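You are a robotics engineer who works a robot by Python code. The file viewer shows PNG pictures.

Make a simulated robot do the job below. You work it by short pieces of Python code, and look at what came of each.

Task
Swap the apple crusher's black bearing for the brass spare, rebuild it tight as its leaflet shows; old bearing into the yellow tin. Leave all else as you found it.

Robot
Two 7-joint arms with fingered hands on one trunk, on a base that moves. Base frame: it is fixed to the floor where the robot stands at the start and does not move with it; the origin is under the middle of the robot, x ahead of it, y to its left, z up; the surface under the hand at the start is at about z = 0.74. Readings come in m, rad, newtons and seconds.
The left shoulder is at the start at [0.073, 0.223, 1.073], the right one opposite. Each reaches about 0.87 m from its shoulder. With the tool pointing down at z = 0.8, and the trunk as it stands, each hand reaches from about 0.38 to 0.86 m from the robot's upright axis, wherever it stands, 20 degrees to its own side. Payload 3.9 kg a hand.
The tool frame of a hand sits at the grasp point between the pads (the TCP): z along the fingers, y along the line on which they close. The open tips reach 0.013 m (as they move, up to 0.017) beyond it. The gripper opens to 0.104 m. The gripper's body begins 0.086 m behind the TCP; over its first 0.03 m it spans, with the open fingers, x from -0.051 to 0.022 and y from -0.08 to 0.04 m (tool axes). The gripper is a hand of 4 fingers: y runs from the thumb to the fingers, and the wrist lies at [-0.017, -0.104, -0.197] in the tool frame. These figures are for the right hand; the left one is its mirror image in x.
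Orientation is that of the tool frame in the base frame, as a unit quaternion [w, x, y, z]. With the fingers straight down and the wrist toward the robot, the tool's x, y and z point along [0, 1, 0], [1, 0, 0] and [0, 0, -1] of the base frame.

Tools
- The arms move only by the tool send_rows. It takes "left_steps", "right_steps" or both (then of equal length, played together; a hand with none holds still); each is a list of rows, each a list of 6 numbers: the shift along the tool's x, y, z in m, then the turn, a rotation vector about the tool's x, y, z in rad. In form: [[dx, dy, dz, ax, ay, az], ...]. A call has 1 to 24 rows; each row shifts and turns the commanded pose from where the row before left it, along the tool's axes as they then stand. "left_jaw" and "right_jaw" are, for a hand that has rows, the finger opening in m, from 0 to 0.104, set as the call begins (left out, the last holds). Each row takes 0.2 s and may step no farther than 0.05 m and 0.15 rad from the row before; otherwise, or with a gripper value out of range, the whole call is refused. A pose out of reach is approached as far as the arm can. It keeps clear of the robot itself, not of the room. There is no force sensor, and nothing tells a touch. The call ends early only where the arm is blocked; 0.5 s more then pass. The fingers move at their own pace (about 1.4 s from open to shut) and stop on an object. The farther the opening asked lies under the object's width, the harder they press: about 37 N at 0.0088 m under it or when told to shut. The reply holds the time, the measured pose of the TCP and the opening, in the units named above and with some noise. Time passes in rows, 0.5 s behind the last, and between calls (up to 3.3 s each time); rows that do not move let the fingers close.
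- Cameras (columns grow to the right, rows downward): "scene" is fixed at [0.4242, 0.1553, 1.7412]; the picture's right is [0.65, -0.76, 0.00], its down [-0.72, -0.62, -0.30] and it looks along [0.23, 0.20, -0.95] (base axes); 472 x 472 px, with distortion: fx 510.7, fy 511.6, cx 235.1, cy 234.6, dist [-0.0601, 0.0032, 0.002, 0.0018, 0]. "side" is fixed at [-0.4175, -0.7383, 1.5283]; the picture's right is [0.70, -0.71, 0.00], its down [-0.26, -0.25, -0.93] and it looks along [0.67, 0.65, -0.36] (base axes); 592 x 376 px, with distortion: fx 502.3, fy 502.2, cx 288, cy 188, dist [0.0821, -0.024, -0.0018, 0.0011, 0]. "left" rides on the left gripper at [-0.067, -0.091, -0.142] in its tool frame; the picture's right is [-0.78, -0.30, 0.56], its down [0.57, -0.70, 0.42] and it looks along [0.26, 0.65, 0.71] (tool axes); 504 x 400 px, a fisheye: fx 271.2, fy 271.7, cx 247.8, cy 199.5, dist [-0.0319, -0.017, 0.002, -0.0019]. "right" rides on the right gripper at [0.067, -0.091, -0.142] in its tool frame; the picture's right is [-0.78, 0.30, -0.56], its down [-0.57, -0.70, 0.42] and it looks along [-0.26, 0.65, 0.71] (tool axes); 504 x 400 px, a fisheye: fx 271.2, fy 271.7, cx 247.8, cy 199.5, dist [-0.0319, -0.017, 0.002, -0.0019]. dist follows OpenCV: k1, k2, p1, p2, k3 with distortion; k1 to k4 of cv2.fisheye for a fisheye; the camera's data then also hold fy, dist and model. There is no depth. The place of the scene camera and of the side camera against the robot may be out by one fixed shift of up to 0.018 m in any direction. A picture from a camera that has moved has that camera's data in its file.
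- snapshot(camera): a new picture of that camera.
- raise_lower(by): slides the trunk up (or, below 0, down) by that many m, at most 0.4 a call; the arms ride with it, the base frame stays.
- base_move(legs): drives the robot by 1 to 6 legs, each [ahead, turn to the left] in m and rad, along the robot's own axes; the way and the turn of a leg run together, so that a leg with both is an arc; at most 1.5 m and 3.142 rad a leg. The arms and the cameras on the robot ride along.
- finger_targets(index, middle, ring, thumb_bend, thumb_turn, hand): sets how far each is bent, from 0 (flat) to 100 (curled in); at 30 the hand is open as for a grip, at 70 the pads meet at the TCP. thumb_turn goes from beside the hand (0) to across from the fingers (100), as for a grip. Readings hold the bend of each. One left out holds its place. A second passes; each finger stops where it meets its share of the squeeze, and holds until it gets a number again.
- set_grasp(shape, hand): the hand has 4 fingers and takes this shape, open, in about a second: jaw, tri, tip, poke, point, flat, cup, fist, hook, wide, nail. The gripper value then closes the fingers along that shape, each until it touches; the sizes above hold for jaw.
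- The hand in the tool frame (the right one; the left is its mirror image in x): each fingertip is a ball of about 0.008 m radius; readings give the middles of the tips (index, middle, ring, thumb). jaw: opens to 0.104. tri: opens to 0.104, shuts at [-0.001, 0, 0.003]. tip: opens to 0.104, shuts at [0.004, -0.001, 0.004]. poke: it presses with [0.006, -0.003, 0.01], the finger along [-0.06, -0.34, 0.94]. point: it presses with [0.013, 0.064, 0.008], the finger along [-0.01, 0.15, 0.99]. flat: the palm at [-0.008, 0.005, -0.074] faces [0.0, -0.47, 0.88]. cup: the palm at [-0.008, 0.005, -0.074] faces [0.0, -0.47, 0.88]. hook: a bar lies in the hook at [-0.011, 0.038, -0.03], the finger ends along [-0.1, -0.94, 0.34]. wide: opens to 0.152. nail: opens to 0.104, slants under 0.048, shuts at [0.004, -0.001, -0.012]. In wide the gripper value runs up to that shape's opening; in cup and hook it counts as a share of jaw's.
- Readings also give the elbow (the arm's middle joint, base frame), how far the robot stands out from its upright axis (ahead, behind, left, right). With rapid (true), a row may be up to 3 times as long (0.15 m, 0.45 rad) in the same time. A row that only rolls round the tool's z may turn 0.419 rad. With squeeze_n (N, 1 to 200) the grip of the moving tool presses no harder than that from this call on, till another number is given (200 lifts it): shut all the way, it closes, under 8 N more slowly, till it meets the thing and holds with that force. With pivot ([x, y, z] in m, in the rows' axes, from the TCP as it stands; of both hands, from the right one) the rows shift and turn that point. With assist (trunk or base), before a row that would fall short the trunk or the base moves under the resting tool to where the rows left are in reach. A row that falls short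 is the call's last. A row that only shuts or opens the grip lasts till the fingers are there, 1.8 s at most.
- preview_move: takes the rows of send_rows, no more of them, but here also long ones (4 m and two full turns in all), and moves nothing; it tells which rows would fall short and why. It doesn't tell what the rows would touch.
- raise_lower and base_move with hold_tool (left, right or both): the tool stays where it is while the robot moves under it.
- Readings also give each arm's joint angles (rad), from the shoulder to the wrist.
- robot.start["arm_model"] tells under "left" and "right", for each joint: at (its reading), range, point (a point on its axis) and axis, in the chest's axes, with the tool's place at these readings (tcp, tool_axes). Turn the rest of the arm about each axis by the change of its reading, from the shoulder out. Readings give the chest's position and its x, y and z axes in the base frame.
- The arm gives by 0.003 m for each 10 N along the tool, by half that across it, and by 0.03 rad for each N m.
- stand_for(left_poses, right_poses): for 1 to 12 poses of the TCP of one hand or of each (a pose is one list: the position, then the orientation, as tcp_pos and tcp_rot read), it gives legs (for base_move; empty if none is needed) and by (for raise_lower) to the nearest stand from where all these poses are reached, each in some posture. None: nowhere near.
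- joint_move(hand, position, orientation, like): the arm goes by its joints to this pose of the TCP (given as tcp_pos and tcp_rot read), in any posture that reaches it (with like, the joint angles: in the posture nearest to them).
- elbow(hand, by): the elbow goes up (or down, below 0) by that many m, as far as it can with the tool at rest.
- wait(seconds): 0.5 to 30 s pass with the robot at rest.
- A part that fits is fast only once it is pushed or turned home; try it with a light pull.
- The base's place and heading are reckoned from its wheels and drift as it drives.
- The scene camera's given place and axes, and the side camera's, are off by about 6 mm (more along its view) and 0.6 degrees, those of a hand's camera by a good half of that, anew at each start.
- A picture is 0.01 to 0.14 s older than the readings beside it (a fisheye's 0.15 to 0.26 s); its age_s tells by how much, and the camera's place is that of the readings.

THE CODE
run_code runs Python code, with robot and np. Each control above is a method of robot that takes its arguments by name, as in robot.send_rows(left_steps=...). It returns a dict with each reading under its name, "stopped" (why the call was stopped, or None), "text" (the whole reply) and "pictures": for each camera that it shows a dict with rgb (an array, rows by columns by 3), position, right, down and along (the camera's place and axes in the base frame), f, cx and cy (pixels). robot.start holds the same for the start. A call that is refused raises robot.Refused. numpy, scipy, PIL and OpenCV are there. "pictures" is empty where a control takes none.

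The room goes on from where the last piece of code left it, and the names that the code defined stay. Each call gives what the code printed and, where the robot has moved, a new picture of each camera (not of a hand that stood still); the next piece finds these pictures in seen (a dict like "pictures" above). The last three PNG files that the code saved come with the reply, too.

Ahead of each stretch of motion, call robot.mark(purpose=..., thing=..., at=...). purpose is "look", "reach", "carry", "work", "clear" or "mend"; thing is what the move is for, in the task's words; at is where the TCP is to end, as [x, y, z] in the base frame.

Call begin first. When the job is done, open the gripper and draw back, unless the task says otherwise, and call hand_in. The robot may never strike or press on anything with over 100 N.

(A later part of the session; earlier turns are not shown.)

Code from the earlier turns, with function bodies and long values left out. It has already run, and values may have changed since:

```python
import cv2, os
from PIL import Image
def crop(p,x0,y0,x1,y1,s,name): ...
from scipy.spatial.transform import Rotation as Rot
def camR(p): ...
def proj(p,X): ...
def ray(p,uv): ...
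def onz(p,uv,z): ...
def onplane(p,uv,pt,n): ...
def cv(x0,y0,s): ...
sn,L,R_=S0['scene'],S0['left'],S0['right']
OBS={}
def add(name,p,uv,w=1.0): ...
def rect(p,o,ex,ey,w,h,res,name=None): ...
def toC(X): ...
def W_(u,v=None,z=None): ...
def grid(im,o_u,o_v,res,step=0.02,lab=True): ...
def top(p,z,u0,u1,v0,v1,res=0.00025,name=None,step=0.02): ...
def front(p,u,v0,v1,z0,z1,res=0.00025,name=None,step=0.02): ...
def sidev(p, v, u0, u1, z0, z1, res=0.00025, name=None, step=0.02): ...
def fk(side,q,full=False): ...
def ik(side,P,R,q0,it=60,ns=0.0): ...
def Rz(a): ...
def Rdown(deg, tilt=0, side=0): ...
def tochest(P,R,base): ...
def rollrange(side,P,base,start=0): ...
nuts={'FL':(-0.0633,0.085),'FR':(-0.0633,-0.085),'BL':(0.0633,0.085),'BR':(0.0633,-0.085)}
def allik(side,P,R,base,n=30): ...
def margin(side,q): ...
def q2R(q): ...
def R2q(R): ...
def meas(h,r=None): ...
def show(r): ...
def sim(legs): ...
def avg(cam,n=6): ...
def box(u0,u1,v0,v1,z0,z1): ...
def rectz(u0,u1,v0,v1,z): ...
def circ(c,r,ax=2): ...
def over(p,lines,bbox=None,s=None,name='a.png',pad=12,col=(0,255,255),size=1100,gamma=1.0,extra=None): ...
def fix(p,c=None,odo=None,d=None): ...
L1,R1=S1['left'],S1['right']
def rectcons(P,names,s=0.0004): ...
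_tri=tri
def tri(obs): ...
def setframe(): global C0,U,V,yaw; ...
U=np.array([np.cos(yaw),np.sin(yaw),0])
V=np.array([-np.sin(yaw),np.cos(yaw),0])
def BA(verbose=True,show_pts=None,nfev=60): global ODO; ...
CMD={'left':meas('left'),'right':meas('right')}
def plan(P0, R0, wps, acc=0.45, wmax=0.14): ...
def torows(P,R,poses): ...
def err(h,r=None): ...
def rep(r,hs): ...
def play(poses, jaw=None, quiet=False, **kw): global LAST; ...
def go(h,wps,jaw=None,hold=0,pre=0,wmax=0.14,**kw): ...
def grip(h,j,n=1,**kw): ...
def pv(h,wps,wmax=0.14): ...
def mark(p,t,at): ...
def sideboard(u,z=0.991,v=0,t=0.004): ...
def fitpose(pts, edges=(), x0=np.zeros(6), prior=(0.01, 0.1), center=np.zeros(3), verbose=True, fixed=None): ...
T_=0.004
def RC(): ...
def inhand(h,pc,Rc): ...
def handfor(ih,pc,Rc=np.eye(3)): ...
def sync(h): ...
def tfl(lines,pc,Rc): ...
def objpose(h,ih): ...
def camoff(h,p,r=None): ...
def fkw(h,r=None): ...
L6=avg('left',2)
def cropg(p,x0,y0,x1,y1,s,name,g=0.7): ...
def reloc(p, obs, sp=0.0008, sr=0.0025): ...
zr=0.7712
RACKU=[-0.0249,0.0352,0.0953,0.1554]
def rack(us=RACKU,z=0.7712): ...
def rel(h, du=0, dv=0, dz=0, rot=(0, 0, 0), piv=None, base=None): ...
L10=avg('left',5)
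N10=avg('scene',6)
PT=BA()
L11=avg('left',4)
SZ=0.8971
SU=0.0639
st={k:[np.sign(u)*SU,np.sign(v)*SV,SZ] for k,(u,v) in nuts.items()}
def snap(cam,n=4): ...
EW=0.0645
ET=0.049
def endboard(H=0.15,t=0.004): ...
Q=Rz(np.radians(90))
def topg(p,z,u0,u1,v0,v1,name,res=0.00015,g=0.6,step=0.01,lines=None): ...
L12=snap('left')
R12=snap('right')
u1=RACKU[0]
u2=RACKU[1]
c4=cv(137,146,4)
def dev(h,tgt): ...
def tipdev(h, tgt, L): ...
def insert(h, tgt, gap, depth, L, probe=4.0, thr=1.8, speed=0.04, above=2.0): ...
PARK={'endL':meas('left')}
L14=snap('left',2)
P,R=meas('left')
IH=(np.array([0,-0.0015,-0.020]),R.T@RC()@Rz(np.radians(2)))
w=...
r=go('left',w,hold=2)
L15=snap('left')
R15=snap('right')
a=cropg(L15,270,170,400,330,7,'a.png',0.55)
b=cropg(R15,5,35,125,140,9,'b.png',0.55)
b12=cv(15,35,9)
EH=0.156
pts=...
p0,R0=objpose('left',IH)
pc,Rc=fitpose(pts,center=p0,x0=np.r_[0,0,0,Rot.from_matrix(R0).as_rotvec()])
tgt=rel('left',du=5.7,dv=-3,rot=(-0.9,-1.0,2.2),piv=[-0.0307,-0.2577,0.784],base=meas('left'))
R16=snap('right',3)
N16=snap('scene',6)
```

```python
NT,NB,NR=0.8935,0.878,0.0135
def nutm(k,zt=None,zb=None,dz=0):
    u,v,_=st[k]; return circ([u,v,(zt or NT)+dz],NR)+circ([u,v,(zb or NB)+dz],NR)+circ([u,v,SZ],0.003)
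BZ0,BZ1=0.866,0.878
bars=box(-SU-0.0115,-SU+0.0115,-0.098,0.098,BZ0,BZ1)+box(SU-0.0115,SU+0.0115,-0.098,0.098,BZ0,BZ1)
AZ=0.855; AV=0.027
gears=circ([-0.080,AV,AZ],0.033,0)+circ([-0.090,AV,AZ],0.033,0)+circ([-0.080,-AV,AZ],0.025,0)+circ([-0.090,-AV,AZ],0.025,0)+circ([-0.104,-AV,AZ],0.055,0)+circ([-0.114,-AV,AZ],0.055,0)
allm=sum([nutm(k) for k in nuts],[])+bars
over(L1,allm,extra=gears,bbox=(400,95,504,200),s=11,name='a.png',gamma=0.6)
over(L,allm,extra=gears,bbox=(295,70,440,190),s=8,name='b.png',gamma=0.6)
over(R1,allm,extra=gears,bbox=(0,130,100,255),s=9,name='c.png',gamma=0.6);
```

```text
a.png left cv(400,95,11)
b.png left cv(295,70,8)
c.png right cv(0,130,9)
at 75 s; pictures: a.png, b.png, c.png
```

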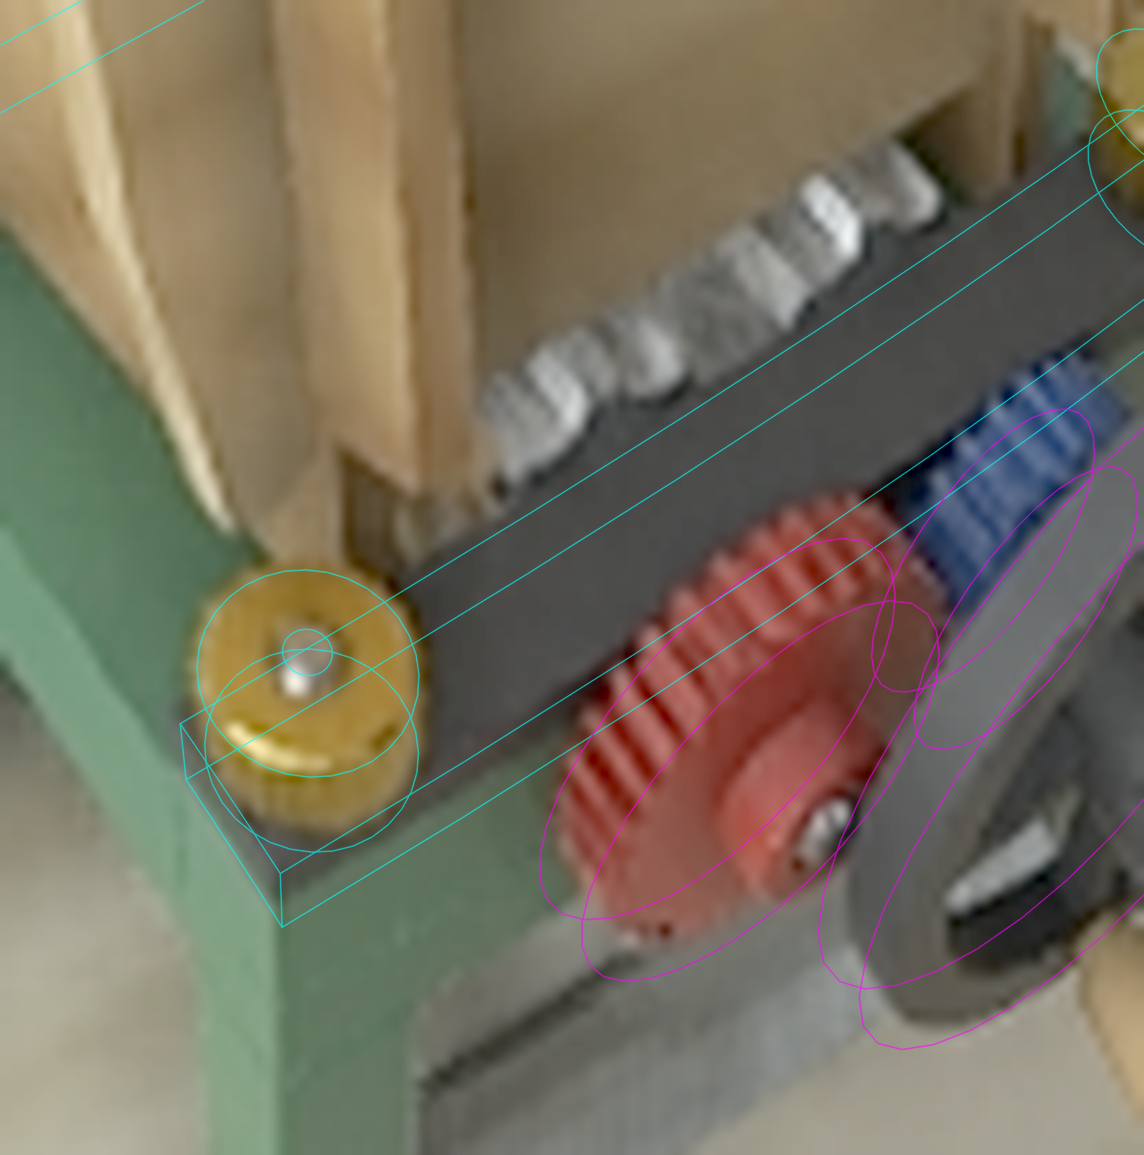

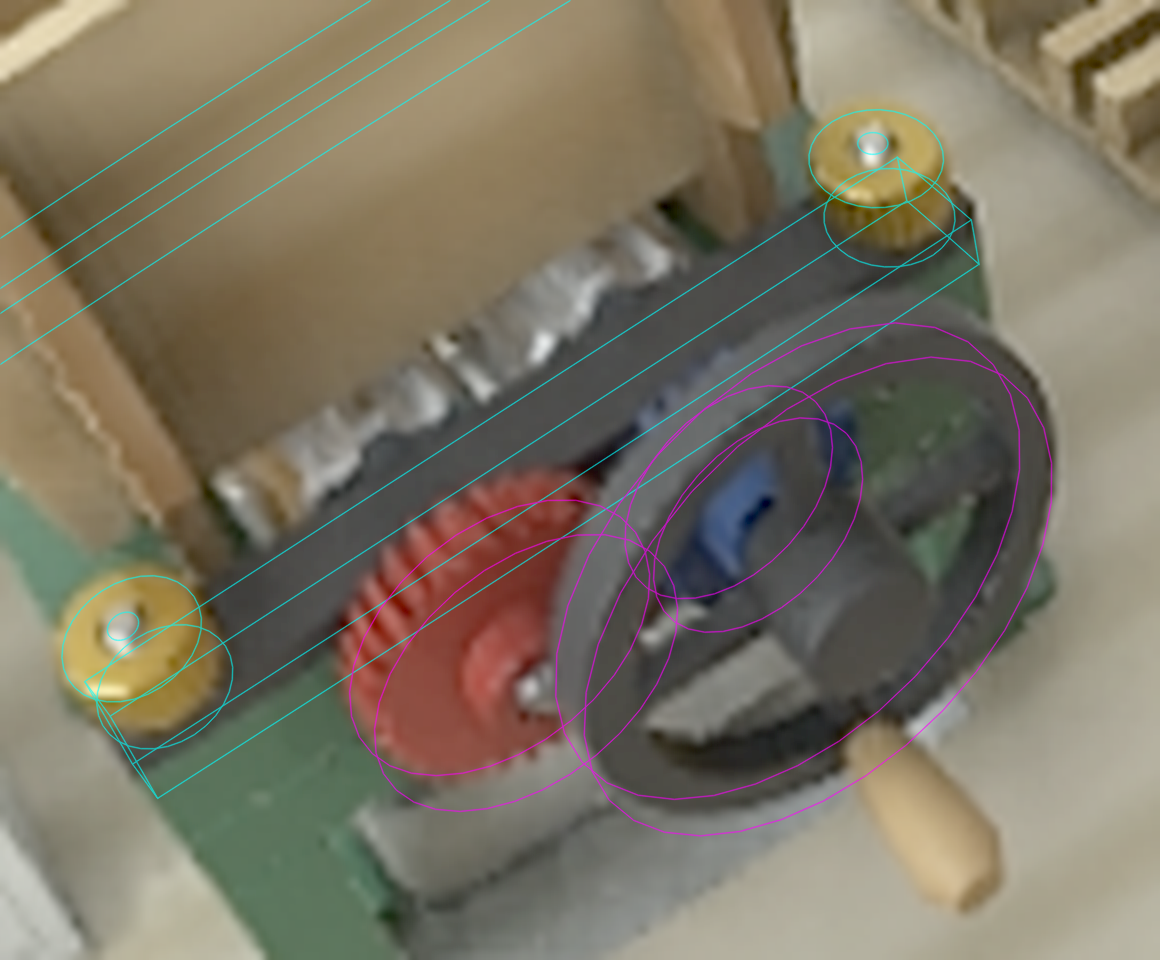

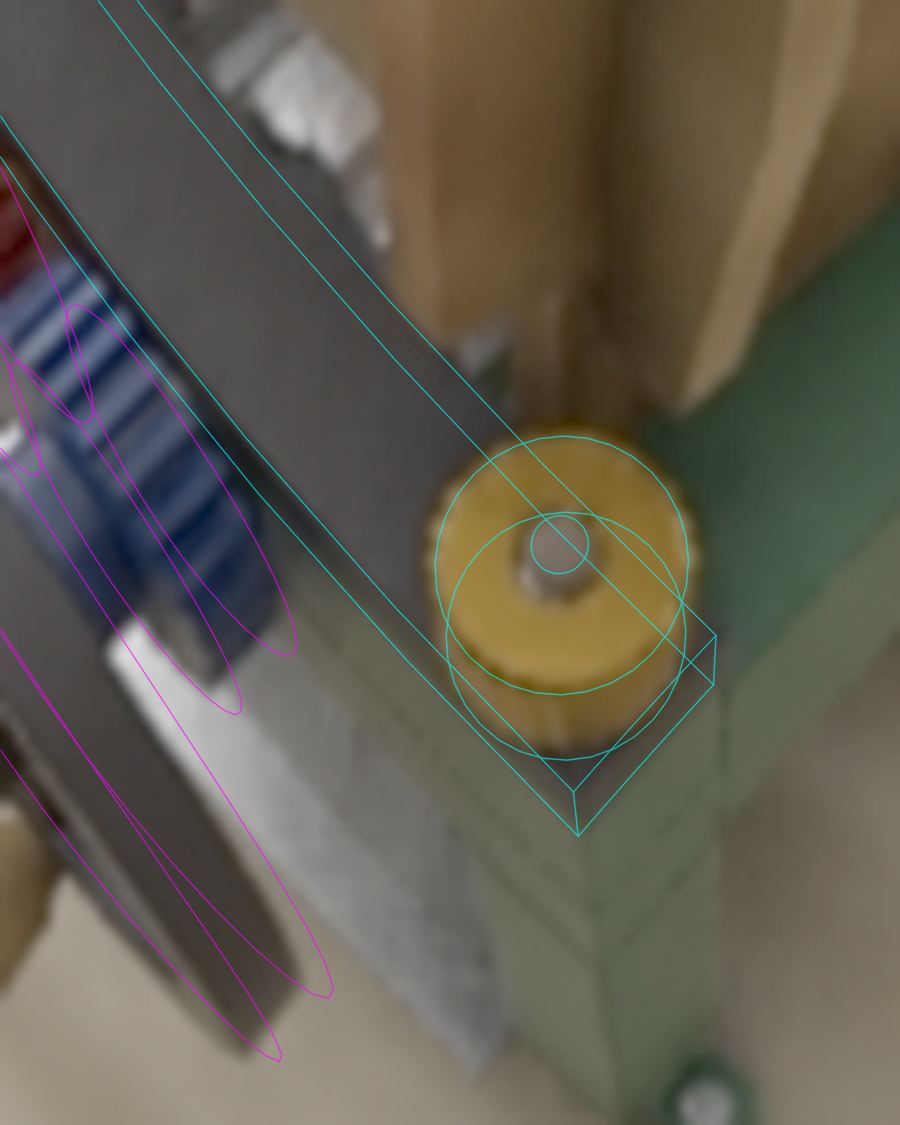

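```python
NT,NB,NR=0.8955,0.882,0.0143; AZ=0.864; AV=0.0268
def hand_spheres(h,op=0.04,shape='tri'):
    g=op/2+0.008; S=[]
    def chain(ps,rs):
        for i in range(len(ps)-1):
            for t in np.linspace(0,1,4)[:-1]: S.append((*(np.array(ps[i])*(1-t)+np.array(ps[i+1])*t),rs[i]*(1-t)+rs[i+1]*t))
        S.append((*ps[-1],rs[-1]))
    for x in ([0.009,-0.011] if shape=='tri' else [0.009,-0.011,-0.032]):
        chain([(x,g,0.004),(x*1.1,g*0.75+0.016,-0.02),(x*1.15,g*0.4+0.028,-0.05),(x*1.2,0.022,-0.09)],[0.008,0.009,0.011,0.013])
    if shape=='tri': chain([(-0.03,-0.007,-0.05),(-0.035,0.01,-0.035),(-0.038,0.032,-0.055),(-0.037,0.022,-0.09)],[0.008,0.009,0.011,0.013])
    chain([(0,-g,0.003),(0,-g*0.8-0.012,-0.022),(0.002,-g*0.4-0.027,-0.052),(0.0,-0.045,-0.10)],[0.008,0.010,0.014,0.022])
    chain([(-0.014,-0.005,-0.105),(-0.016,-0.055,-0.135),(-0.017,-0.104,-0.197)],[0.036,0.04,0.058])
    chain([(0.071,-0.098,-0.150),(0.0,-0.085,-0.17)],[0.024,0.015])
    S=np.array(S)
    if h=='left': S[:,0]*=-1
    return S
def d_box(X,lo,hi): q=np.maximum(np.array(lo)-X,X-np.array(hi)); return np.linalg.norm(np.maximum(q,0),axis=1)+np.minimum(q.max(1),0)
def d_cylu(X,u0,u1,v,z,r):
    q=np.c_[np.maximum(u0-X[:,0],X[:,0]-u1),np.hypot(X[:,1]-v,X[:,2]-z)-r]; return np.linalg.norm(np.maximum(q,0),axis=1)+np.minimum(q.max(1),0)
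def d_cylz(X,u,v,z0,z1,r):
    q=np.c_[np.maximum(z0-X[:,2],X[:,2]-z1),np.hypot(X[:,0]-u,X[:,1]-v)-r]; return np.linalg.norm(np.maximum(q,0),axis=1)+np.minimum(q.max(1),0)
def d_leaf(X,u0,v0,v1):
    e=np.array([0.1482,0.2595]);Lg=np.linalg.norm(e);e=e/Lg; a=(X[:,0]-u0)*e[0]+(X[:,2]-0.747)*e[1]; b=(X[:,0]-u0)*e[1]-(X[:,2]-0.747)*e[0]
    return d_box(np.c_[a,b,X[:,1]],[0,0,v0],[Lg,0.004,v1])
TZ=0.746
ENV={'table':lambda X:d_box(X,[-0.308,-1.2,0.70],[0.18,0.572,TZ]),
'frame':lambda X:d_box(X,[-0.076,-0.098,TZ],[0.076,0.098,0.865]),
'barF':lambda X:d_box(X,[-0.0755,-0.098,0.865],[-0.0525,0.098,0.882]),'barB':lambda X:d_box(X,[0.0525,-0.098,0.865],[0.0755,0.098,0.882]),
'rollL':lambda X:d_cylu(X,-0.05,0.05,AV,AZ,0.027),'rollR':lambda X:d_cylu(X,-0.05,0.05,-AV,AZ,0.027),
'red':lambda X:np.minimum(d_cylu(X,-0.089,-0.078,AV,AZ,0.033),d_cylu(X,-0.1,-0.078,AV,AZ,0.012)),'blue':lambda X:np.minimum(d_cylu(X,-0.089,-0.078,-AV,AZ,0.025),d_cylu(X,-0.1,-0.078,-AV,AZ,0.012)),
'wheel':lambda X:np.minimum.reduce([d_cylu(X,-0.115,-0.104,-AV,AZ,0.055),d_cylu(X,-0.13,-0.104,-AV,AZ,0.015),d_cylu(X,-0.162,-0.11,-AV,AZ-0.045,0.011)]),
'leaf':lambda X:d_leaf(X,-0.009,0.139,0.555),'pleaf':lambda X:d_leaf(X,-0.013,-0.85,-0.369),
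'rackends':lambda X:d_box(X,[-0.04,-0.33,TZ],[0.05,-0.195,0.906]),'racksides':lambda X:d_box(X,[0.085,-0.35,TZ],[0.17,-0.163,0.847]),
'disc':lambda X:np.minimum(d_cylz(X,-0.205,0.240,TZ,0.76,0.065),d_cylz(X,-0.205,0.240,TZ,0.785,0.028)),'hoop':lambda X:d_cylz(X,-0.16,-0.28,TZ,0.765,0.11),
'cradle':lambda X:d_box(X,[-0.218,0.388,TZ],[-0.065,0.56,0.79])}
def clear(h,poses,op=0.04,shape='tri',skip=(),n=4,extra=None,pr=True):
    S=hand_spheres(h,op,shape); res={}
    for i,(P,R) in enumerate(poses):
        X=toC(P+S[:,:3]@R.T)
        for k,f in list(ENV.items())+list((extra or {}).items()):
            if k in skip: continue
            d=f(X)-S[:,3]; j=d.argmin()
            if k not in res or d[j]<res[k][0]: res[k]=(d[j],i,j)
    o=sorted(res.items(),key=lambda t:t[1][0])[:n]
    s=' | '.join('%s %.0fmm(row %d, z%.0f)'%(k,v[0]*1000,v[1],S[v[2],2]*1000) for k,v in o)
    if pr: print('clear:',s)
    return o
def drawhand(p,h,op,shape,name,bbox,s):
    S=hand_spheres(h,op,shape); P,R=p.get('hp',meas(h)); q=fix(p); X=P+S[:,:3]@R.T; uv=proj(q,X); d=np.linalg.norm(X-q['position'],axis=1)
    x0,y0,x1,y1=bbox; im=np.array(Image.fromarray(p['rgb']).crop(bbox).resize(((x1-x0)*s,(y1-y0)*s),Image.LANCZOS))
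    for c,rr,dd in zip(uv,S[:,3],d): cv2.circle(im,tuple(((c-[x0,y0]+0.5)*s).astype(int).tolist()),int(rr/dd*p['f']*s),(0,255,255),1,cv2.LINE_AA)
    Image.fromarray(im).save(name)
p=dict(L6); p['hp']=(W_(0.0425,-0.001,0.9712),Rdown(4.2)); drawhand(p,'right',0.0354,'jaw','a.png',(340,0,504,110),7)
p=dict(N10); p['hp']=(W_(-0.0037,0.0665,1.0119),Rdown(-90)); drawhand(p,'left',0.036,'tri','b.png',(200,50,350,240),6)
for k in nuts:
    u,v,_=st[k]
    for a0,a1 in[(-200,120),(-90,140)]:
        ps=[(W_(u,v,0.896),Rdown(a)) for a in range(a0,a1+1,10)]; print(k,a0,a1,end=' '); clear('left',ps,0.038,skip=['barF','barB','frame'])
```

```text
FL -200 120 clear: red 2mm(row 7, z4) | rollL 8mm(row 11, z4) | wheel 36mm(row 6, z-12) | rollR 54mm(row 10, z-4)
FL -90 140 clear: red 3mm(row 0, z4) | rollL 8mm(row 0, z4) | wheel 38mm(row 0, z-4) | rollR 54mm(row 3, z-4)
FR -200 120 clear: wheel 3mm(row 1, z-12) | rollR 8mm(row 25, z4) | blue 10mm(row 29, z4) | red 48mm(row 28, z-4)
FR -90 140 clear: wheel 2mm(row 22, z-12) | rollR 8mm(row 14, z4) | blue 10mm(row 18, z4) | red 48mm(row 17, z-4)
BL -200 120 clear: leaf 3mm(row 7, z-135) | rollL 8mm(row 7, z4) | rollR 54mm(row 8, z-4) | red 103mm(row 2, z-20)
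BL -90 140 clear: leaf 7mm(row 9, z-55) | rollL 8mm(row 0, z4) | rollR 54mm(row 1, z-4) | red 104mm(row 23, z-55)
BR -200 120 clear: rollR 8mm(row 29, z4) | rollL 54mm(row 28, z-4) | racksides 60mm(row 10, z4) | rackends 64mm(row 8, z-20)
BR -90 140 clear: rollR 8mm(row 18, z4) | rollL 54mm(row 17, z-4) | racksides 60mm(row 0, z4) | rackends 64mm(row 1, z-20)
at 75 s; pictures: a.png, b.png
```

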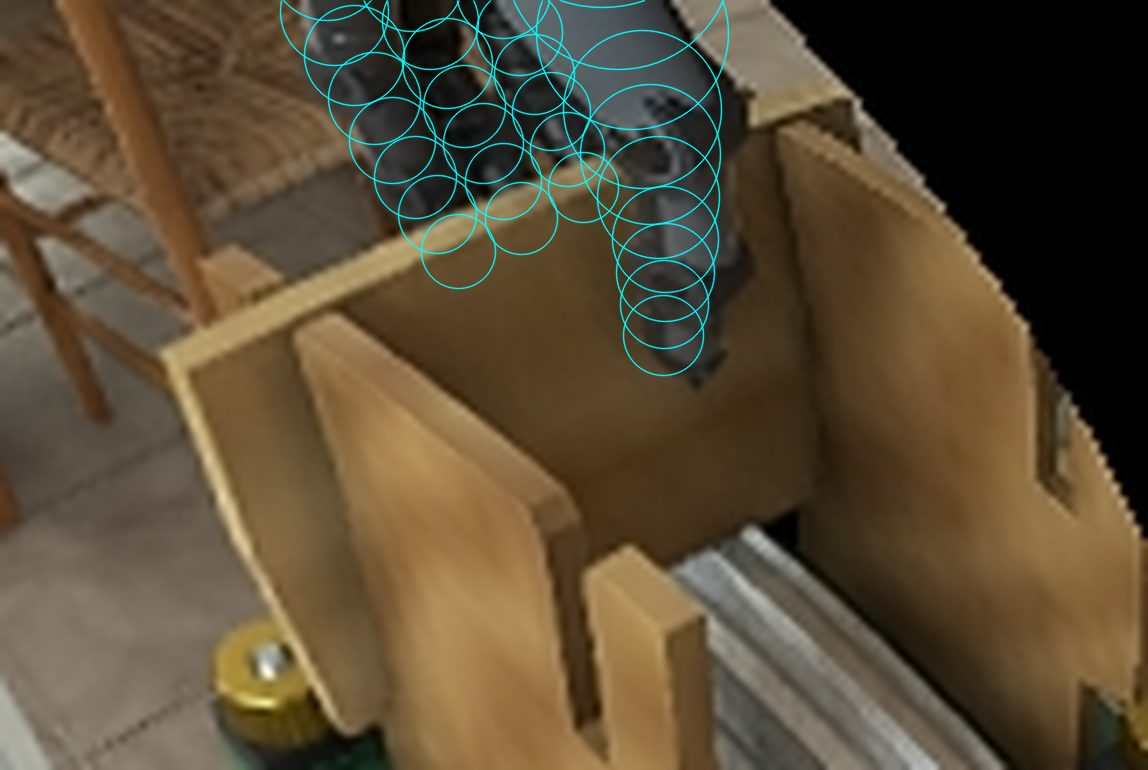

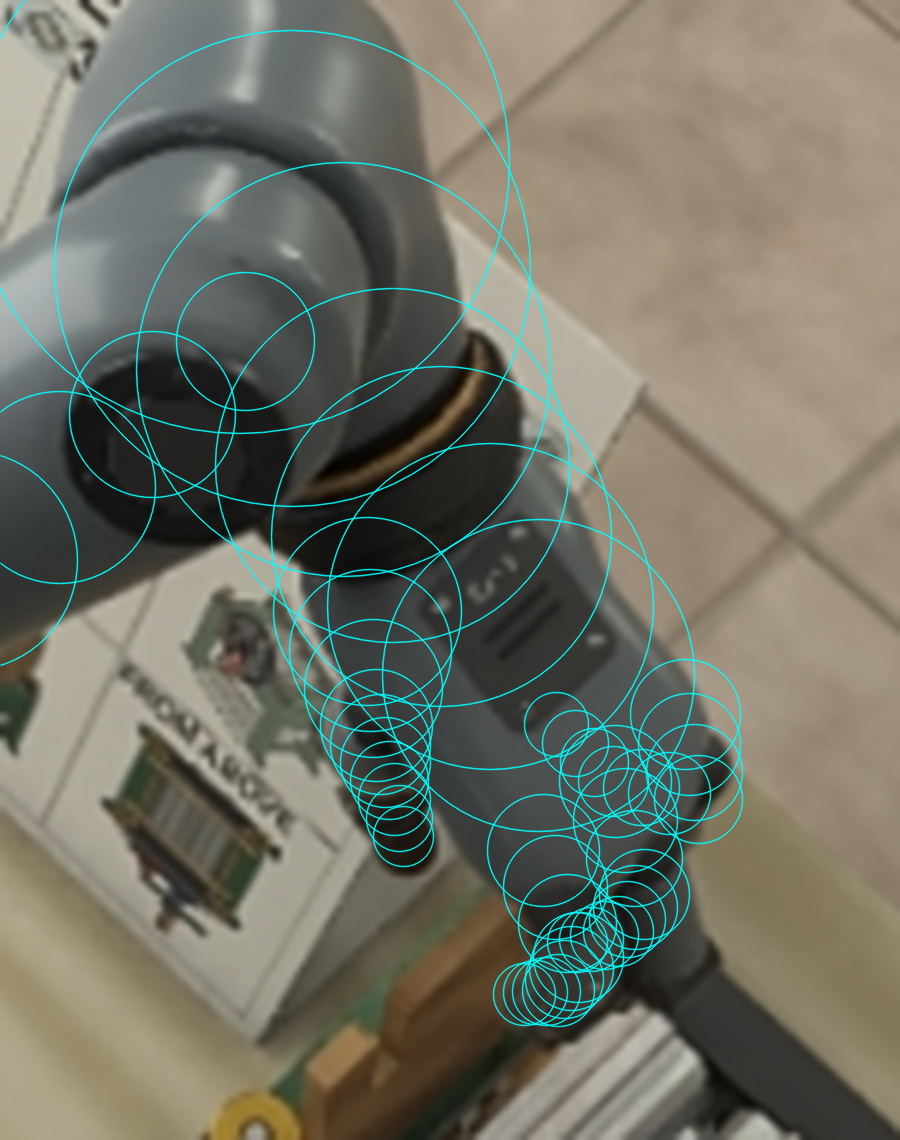

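```python
def pvp(h,poses,base=None):
    r=robot.preview_move(**{h+'_steps':torows(*CMD[h],poses)}); return r
def rolltest(k,a0,a1,z=0.896):
    u,v,_=st[k]; P,R=CMD['left']; cur=np.degrees(np.arctan2(R[:,1]@V,R[:,1]@U))
    ps=[(P+[0,0,0.06],R)]+[(W_(u,v,0.95),Rdown(a)) for a in np.linspace(cur,a0,4)[1:]]+[(W_(u,v,z),Rdown(a)) for a in np.linspace(a0,a1,9)]
    r=pvp('left',ps); print(k,a0,a1,':',r['text'].split('\n')[0][:400])
rolltest('BR',-150,130); rolltest('BR',-120,100); rolltest('FR',-200,100); rolltest('FL',-200,120); rolltest('BL',-90,130)
```

```text
BR -150 130 : every row is in reach
BR -120 100 : every row is in reach
FR -200 100 : every row is in reach
FL -200 120 : every row is in reach
BL -90 130 : every row is in reach
at 75 s; pictures: scene, side
```

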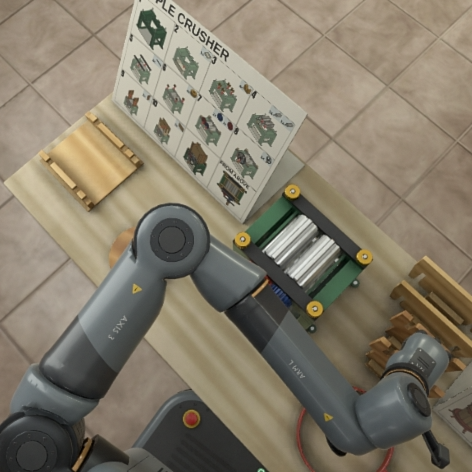

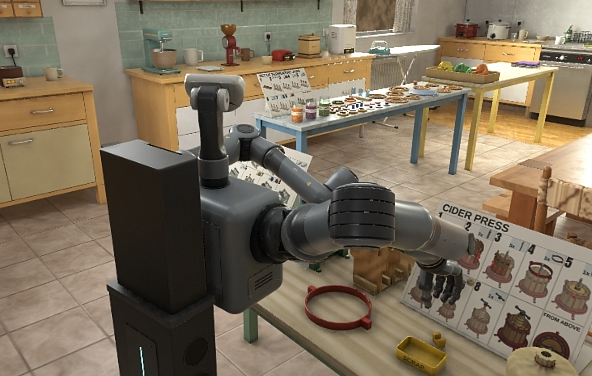

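```python
PARK['endR']=meas('left')
mark('clear','right end board of the hopper',W_(-0.02,-0.26,0.95))
r=grip('left',0.038)
u,v,_=st['BR']
mark('reach','back right thumb nut',W_(u,v,0.896))
sync('left'); P,R=CMD['left']
w=[(P+[0,0,0.06],None,0.15,0.025),(W_(0.03,-0.16,0.97),Rdown(-65),0.2,0.04),(W_(u,v,0.945),Rdown(-130),0.2,0.015),(W_(u,v,0.912),None,0.08)]
clear('left',plan(*CMD['left'],w)[3:],0.038)
r=go('left',w,hold=2)
L17=snap('left'); N17=snap('scene',3)
over(L17,nutm('BR'),extra=bars+nutm('FR')+nutm('BL'),bbox=(200,170,400,400),name='a.png',gamma=0.7); print(r['left_fingertips'])
```

```text
left t=76.6 C=[ -22.  -264.4  884.9] roll=0.3 err mm=[-1.1 -1.6 -0.4] deg=[-0.1  0.1 -0. ] open=0.0383 q=[ 1.66  0.48 -1.5   1.97  0.96 -1.42  1.79] 
clear: barB 20mm(row 17, z3) | rackends 32mm(row 0, z4) | frame 35mm(row 17, z4) | rollR 37mm(row 17, z3)
left t=81.5 C=[ 65.6 -83.9 912. ] roll=-130.1 err mm=[1.7 1.8 0. ] deg=[-0.1 -0.1 -0.1] open=0.0384 q=[ 1.48  0.48 -1.02  0.98  2.07 -1.77 -1.53] 
a.png left cv(200,170,4)
[[-0.0087, 0.0265, 0.0035], [0.0109, 0.0267, 0.0038], [0.0301, -0.007, -0.054], [0.0004, -0.0281, 0.003]]
at 82 s; pictures: scene, left, side, a.png
```

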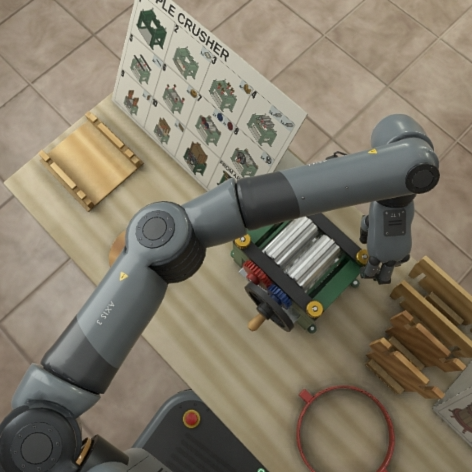

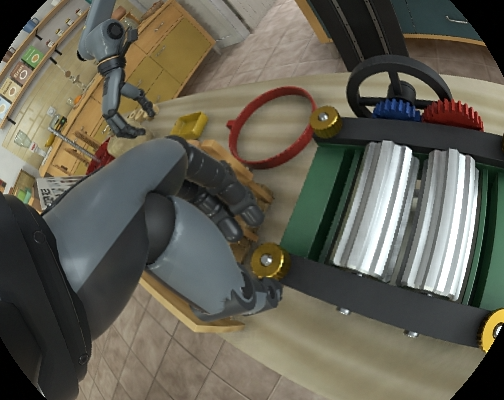

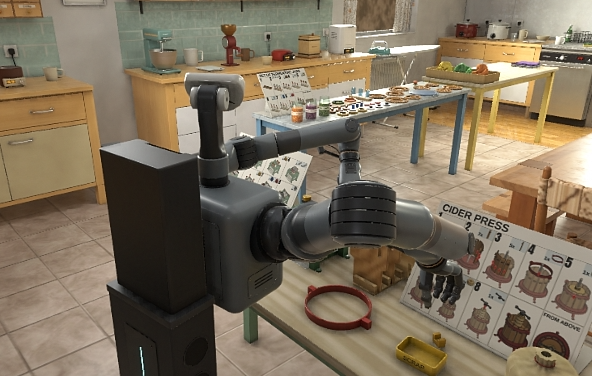

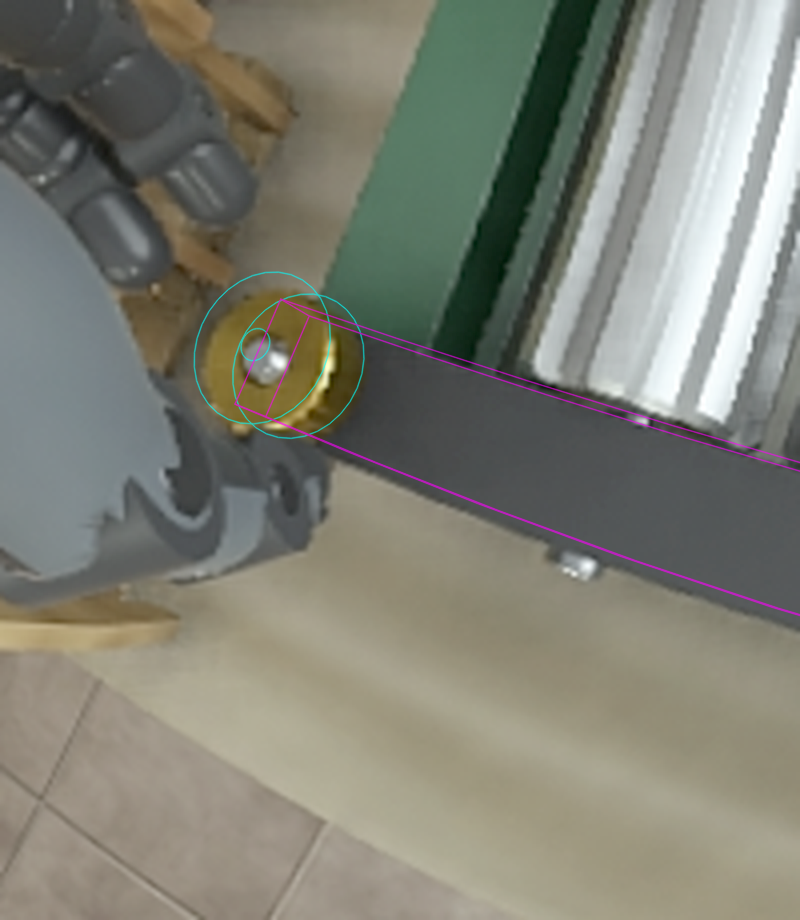

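```python
a=cropg(L17,230,40,504,380,4,'a.png',0.6); b=cropg(L17,235,225,305,305,12,'b.png',0.6); c=cropg(L17,290,50,504,180,6,'c.png',0.5)
```

```text
at 82 s; pictures: a.png, b.png, c.png
```

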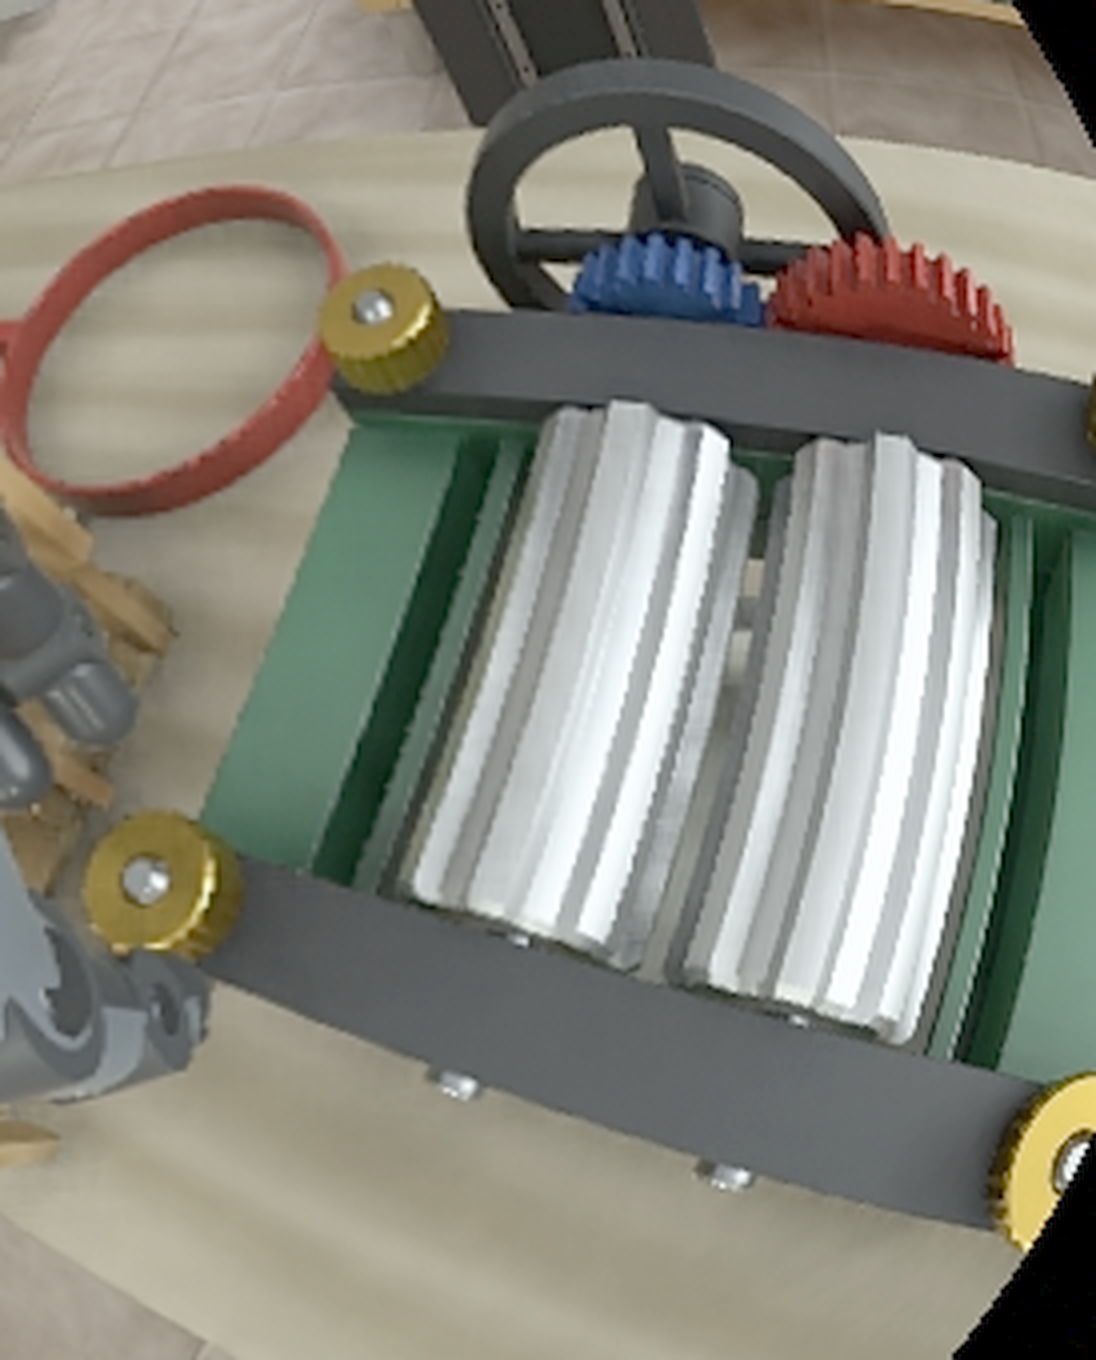

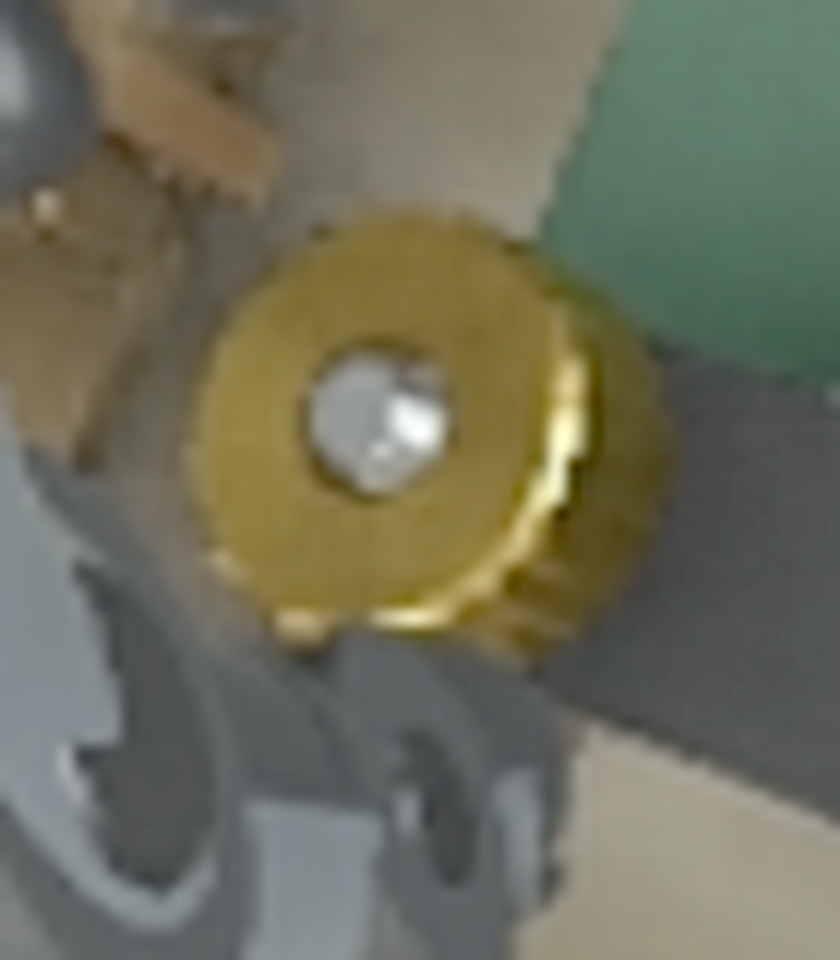

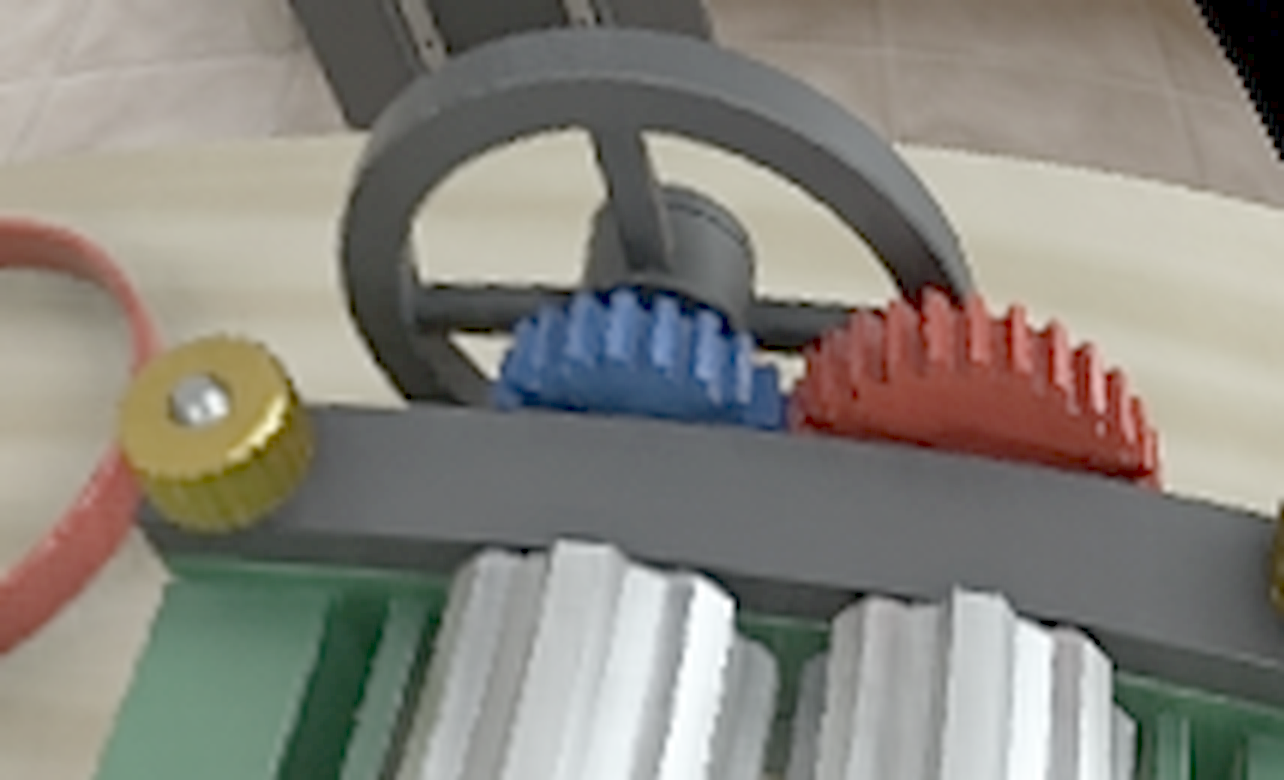

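```python
d=cropg(L15,70,330,270,400,6,'a.png',0.6); e=cropg(L12,100,290,260,350,7,'b.png',0.6); f=cropg(L14,330,190,470,400,5,'c.png',0.6)
```

```text
at 82 s; pictures: a.png, b.png, c.png
```

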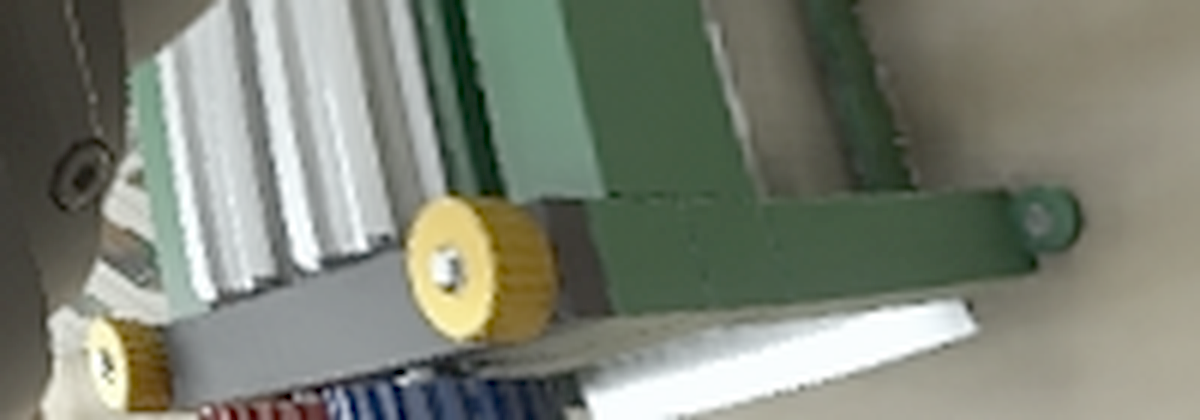

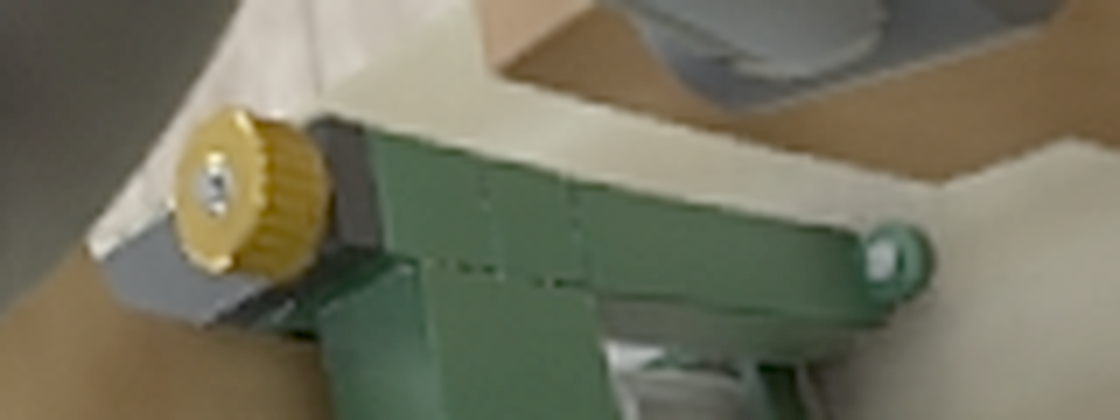

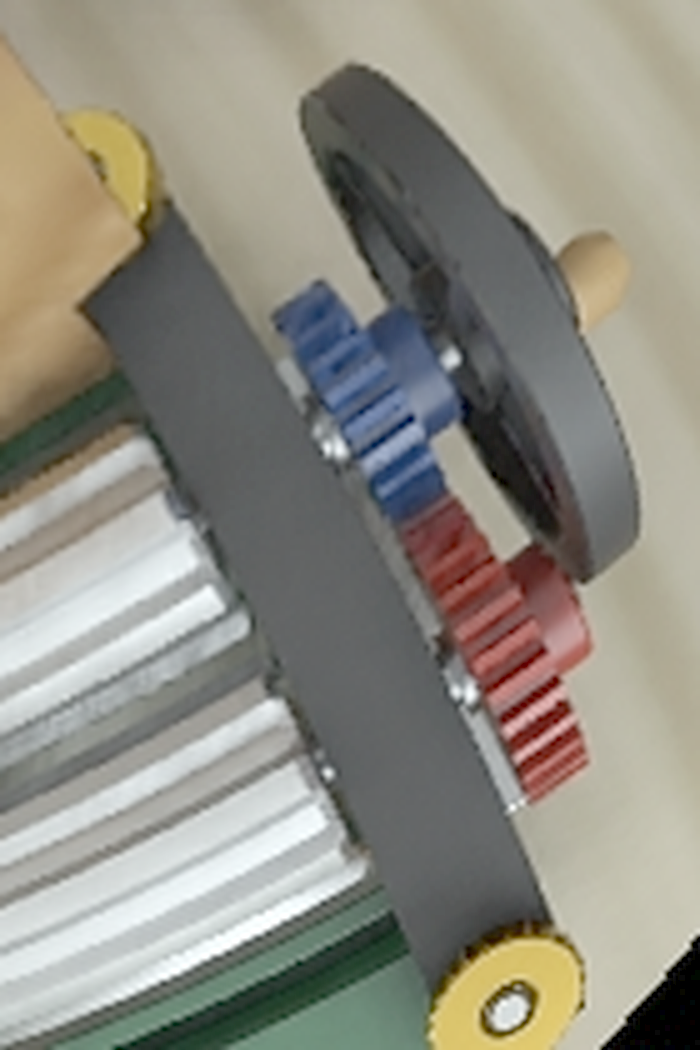

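```python
add('studBR',L17,b(358,412)); add('studFR',L17,c(196,395)); add('studBL',L17,a(1088,1163),0.4)
add('studFR',L15,d(443,268)); add('studFL',L15,d(104,363),0.7); add('footFR',L15,d(1038,217))
add('studBR',L12,e(208,184)); add('footBR',L12,e(879,259)); add('studFL',L14,f(509,1011))
a11=cv(220,130,5)
add('studFL',L11,a11(819,718)); add('studBL',L11,a11(314,1008)); add('footFL',L11,a11(896,860)); add('footBL',L11,a11(540,1064)); add('leaf_BR',L11,a11(789,1046))
a12=cv(270,220,8)
add('rack_nearL',L12,a12(420,1143)); add('rack_nearR',L12,a12(951,846)); add('rack_nearL',R12,b12(80,483)); add('rack_nearR',R12,b12(390,762)); add('footBR',R12,b12(222,36),0.6)
add('press_BL',L15,cv(270,170,7)(893,422),0.7)
OBS['hoop_tab1']=[o for o in OBS['hoop_tab1'] if o[0] is not L10]
PT=BA(); setframe()
for k in PT:
    if 'stud' in k or 'foot' in k or k in('table_corner','leaf_BR','press_BL','rack_nearL','rack_r6L','rack_r5R'): print(k,(toC(PT[k])*1000).round(1))
for p,n in[(L10,'10'),(L11,'11'),(L12,'12'),(L14,'14'),(L15,'15'),(L17,'17')]: print(n,p['d'])
print(toC(meas('left')[0]))
```

```text
cost 48.59047396973478 406 210 6
scene [ 0.0002  0.0087 -0.0122  0.0052  0.0071 -0.0032]
side [ 0.0018 -0.0004 -0.0026  0.0003 -0.0029 -0.    ]
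left [-0.0034 -0.0004  0.0005  0.0023  0.0008 -0.0004]
right [ 0.0004 -0.0006  0.0036 -0.0077  0.0022 -0.0012]
odo [ 0.0019  0.0002 -0.0024]
right [ 0.0002  0.0001 -0.      0.      0.0001  0.0003]
right [-0.0008  0.0001 -0.0001 -0.0003  0.0005  0.0002]
left [-0.0002 -0.0002  0.0004 -0.001   0.0008  0.0006]
left [-0.      0.     -0.      0.0003 -0.0003 -0.0001]
right [-0.0001  0.     -0.0003 -0.0006  0.0009 -0.0006]
right [ 0.0002 -0.0006  0.0003 -0.0014 -0.001  -0.0005]
studFR [-62.5 -85.3 897. ] [('sc', 0.2, 0.3), ('le', -0.0, -0.2), ('ri', -0.3, 0.0), ('si', -0.3, 0.0), ('ri', -0.1, -0.1), ('ri', 1.0, 0.6), ('ri', 0.0, -0.4), ('sc', 0.0, 0.0), ('le', -0.2, -0.2), ('le', 0.1, -0.2)]
footBR [  65.1 -106.   749.2] [('sc', 0.2, -0.2), ('ri', -0.1, 0.3), ('ri', 0.2, 0.0), ('sc', 0.4, -0.1), ('le', 0.4, 0.1), ('ri', 0.3, -0.9)]
studBL [ 64.6  86.5 897. ] [('le', -0.2, -0.2), ('le', -0.2, -0.2), ('le', 0.4, 0.1), ('le', -1.8, -0.5), ('le', -0.2, 0.0)]
C0 [0.67   0.2188 0.    ] yaw -4.707360916623471
studFL [-63.8  85.7 897. ]
studFR [-63.7 -85.8 897. ]
footFR [ -64.  -106.7  749.2]
footBR [  63.8 -106.6  749.2]
footFL [-63.9 106.7 749.3]
rack_nearL [ -41.8 -224.1  771.3]
table_corner [-307.9  572.7  745.8]
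leaf_BR [ -8.8 140.2 746.8]
press_BL [ -13.8 -368.9  746.4]
studBL [ 63.6  85.8 897. ]
footBL [ 64.  106.5 749.4]
studBR [ 63.9 -85.7 897.2]
rack_r6L [ 100.4 -223.5  771.3]
rack_r5R [  78.4 -303.7  771.2]
10 [ 0.0001  0.0007  0.      0.0018  0.0003 -0.0009]
11 [-0.     -0.0001 -0.     -0.0006 -0.0001  0.0004]
12 [-0.      0.     -0.      0.0003 -0.0003 -0.0001]
14 [ 0.0002 -0.     -0.0001  0.0001 -0.0004  0.0003]
15 [-0.0001 -0.0002  0.      0.      0.0002 -0.    ]
17 [-0.0002 -0.0002  0.0004 -0.001   0.0008  0.0006]
[ 0.0643 -0.0846  0.912 ]
at 82 s; pictures: none, as the robot has not moved
```

```python
SU,SV,SZ=0.0638,0.0857,0.897
st={k:[np.sign(u)*SU,np.sign(v)*SV,SZ] for k,(u,v) in nuts.items()}; ft={k:[np.sign(u)*SU,np.sign(v)*0.1066,0.7493] for k,(u,v) in nuts.items()}
ROLL={'left':-130.0}
u,v,_=st['BR']; sync('left')
r=go('left',[(W_(u,v,0.896),Rdown(-130),0.05)])
r=grip('left',0.0,squeeze_n=35); print(r['left_fingertips'],r['left_bend'])
L18=snap('left',3)
def roll(h,deg,dz=0,step=0.25,jaw=None,hold=0,shift=(0,0),**kw):
    # turn about the vertical through the TCP, anticlockwise from above; dz mm of rise over the turn
    P,R=CMD[h]; a=np.radians(deg); n=max(2,int(np.ceil(abs(a)/step+1)))
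    w=np.ones(n); w[0]=w[-1]=0.5; f=np.cumsum(w)/w.sum()
    ps=[(P+(np.array([0,0,dz])+shift[0]*U+shift[1]*V)*x/1000,R@Rot.from_rotvec([0,0,-a*x]).as_matrix()) for x in f]
    ROLL[h]+=deg
    return play({h:ps+ps[-1:]*hold},{h:jaw},**kw)
mark('work','back right thumb nut',W_(u,v,0.896))
r=roll('left',60,step=0.14,hold=1); print(r['left_fingertips'],r['left_bend'])
L19=snap('left',3)
im=np.hstack([np.array(Image.fromarray(p['rgb']).crop((205,190,305,300)).resize((700,770),Image.LANCZOS)) for p in(L18,L19)]); Image.fromarray((255*(im/255.)**0.6).astype(np.uint8)).save('a.png')
```

```text
left t=82.5 C=[ 63.7 -85.7 894.6] roll=-130.2 err mm=[-0.1  0.  -1.4] deg=[-0.3 -0.  -0.2] open=0.0384 q=[ 1.46  0.47 -1.03  0.98  2.05 -1.75 -1.55] 
left t=84.2 C=[ 63.5 -85.3 894.2] roll=-130.1 err mm=[-0.3  0.4 -1.8] deg=[-0.1 -0.1 -0.1] open=0.0160 q=[ 1.46  0.47 -1.03  0.99  2.05 -1.75 -1.55] 
[[-0.0077, 0.0146, 0.0043], [0.0106, 0.0142, 0.0037], [0.0296, -0.0077, -0.059], [0.0006, -0.0199, 0.0021]] [65.0, 66.0, 98.0, 61.0, 100.0]
left t=86.5 C=[ 63.4 -86.2 894.7] roll=-69.8 err mm=[-0.4 -0.5 -1.3] deg=[-0.1 -0.   0.2] open=0.0140 q=[ 1.37  0.9  -1.17  1.69  1.81 -1.   -0.38] 
[[-0.0077, 0.0146, 0.0043], [0.0113, 0.0138, 0.0043], [0.0301, -0.0042, -0.0656], [0.0017, -0.0193, 0.0013]] [66.0, 65.0, 100.0, 61.0, 100.0]
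at 86 s; pictures: scene, left, side, a.png
```

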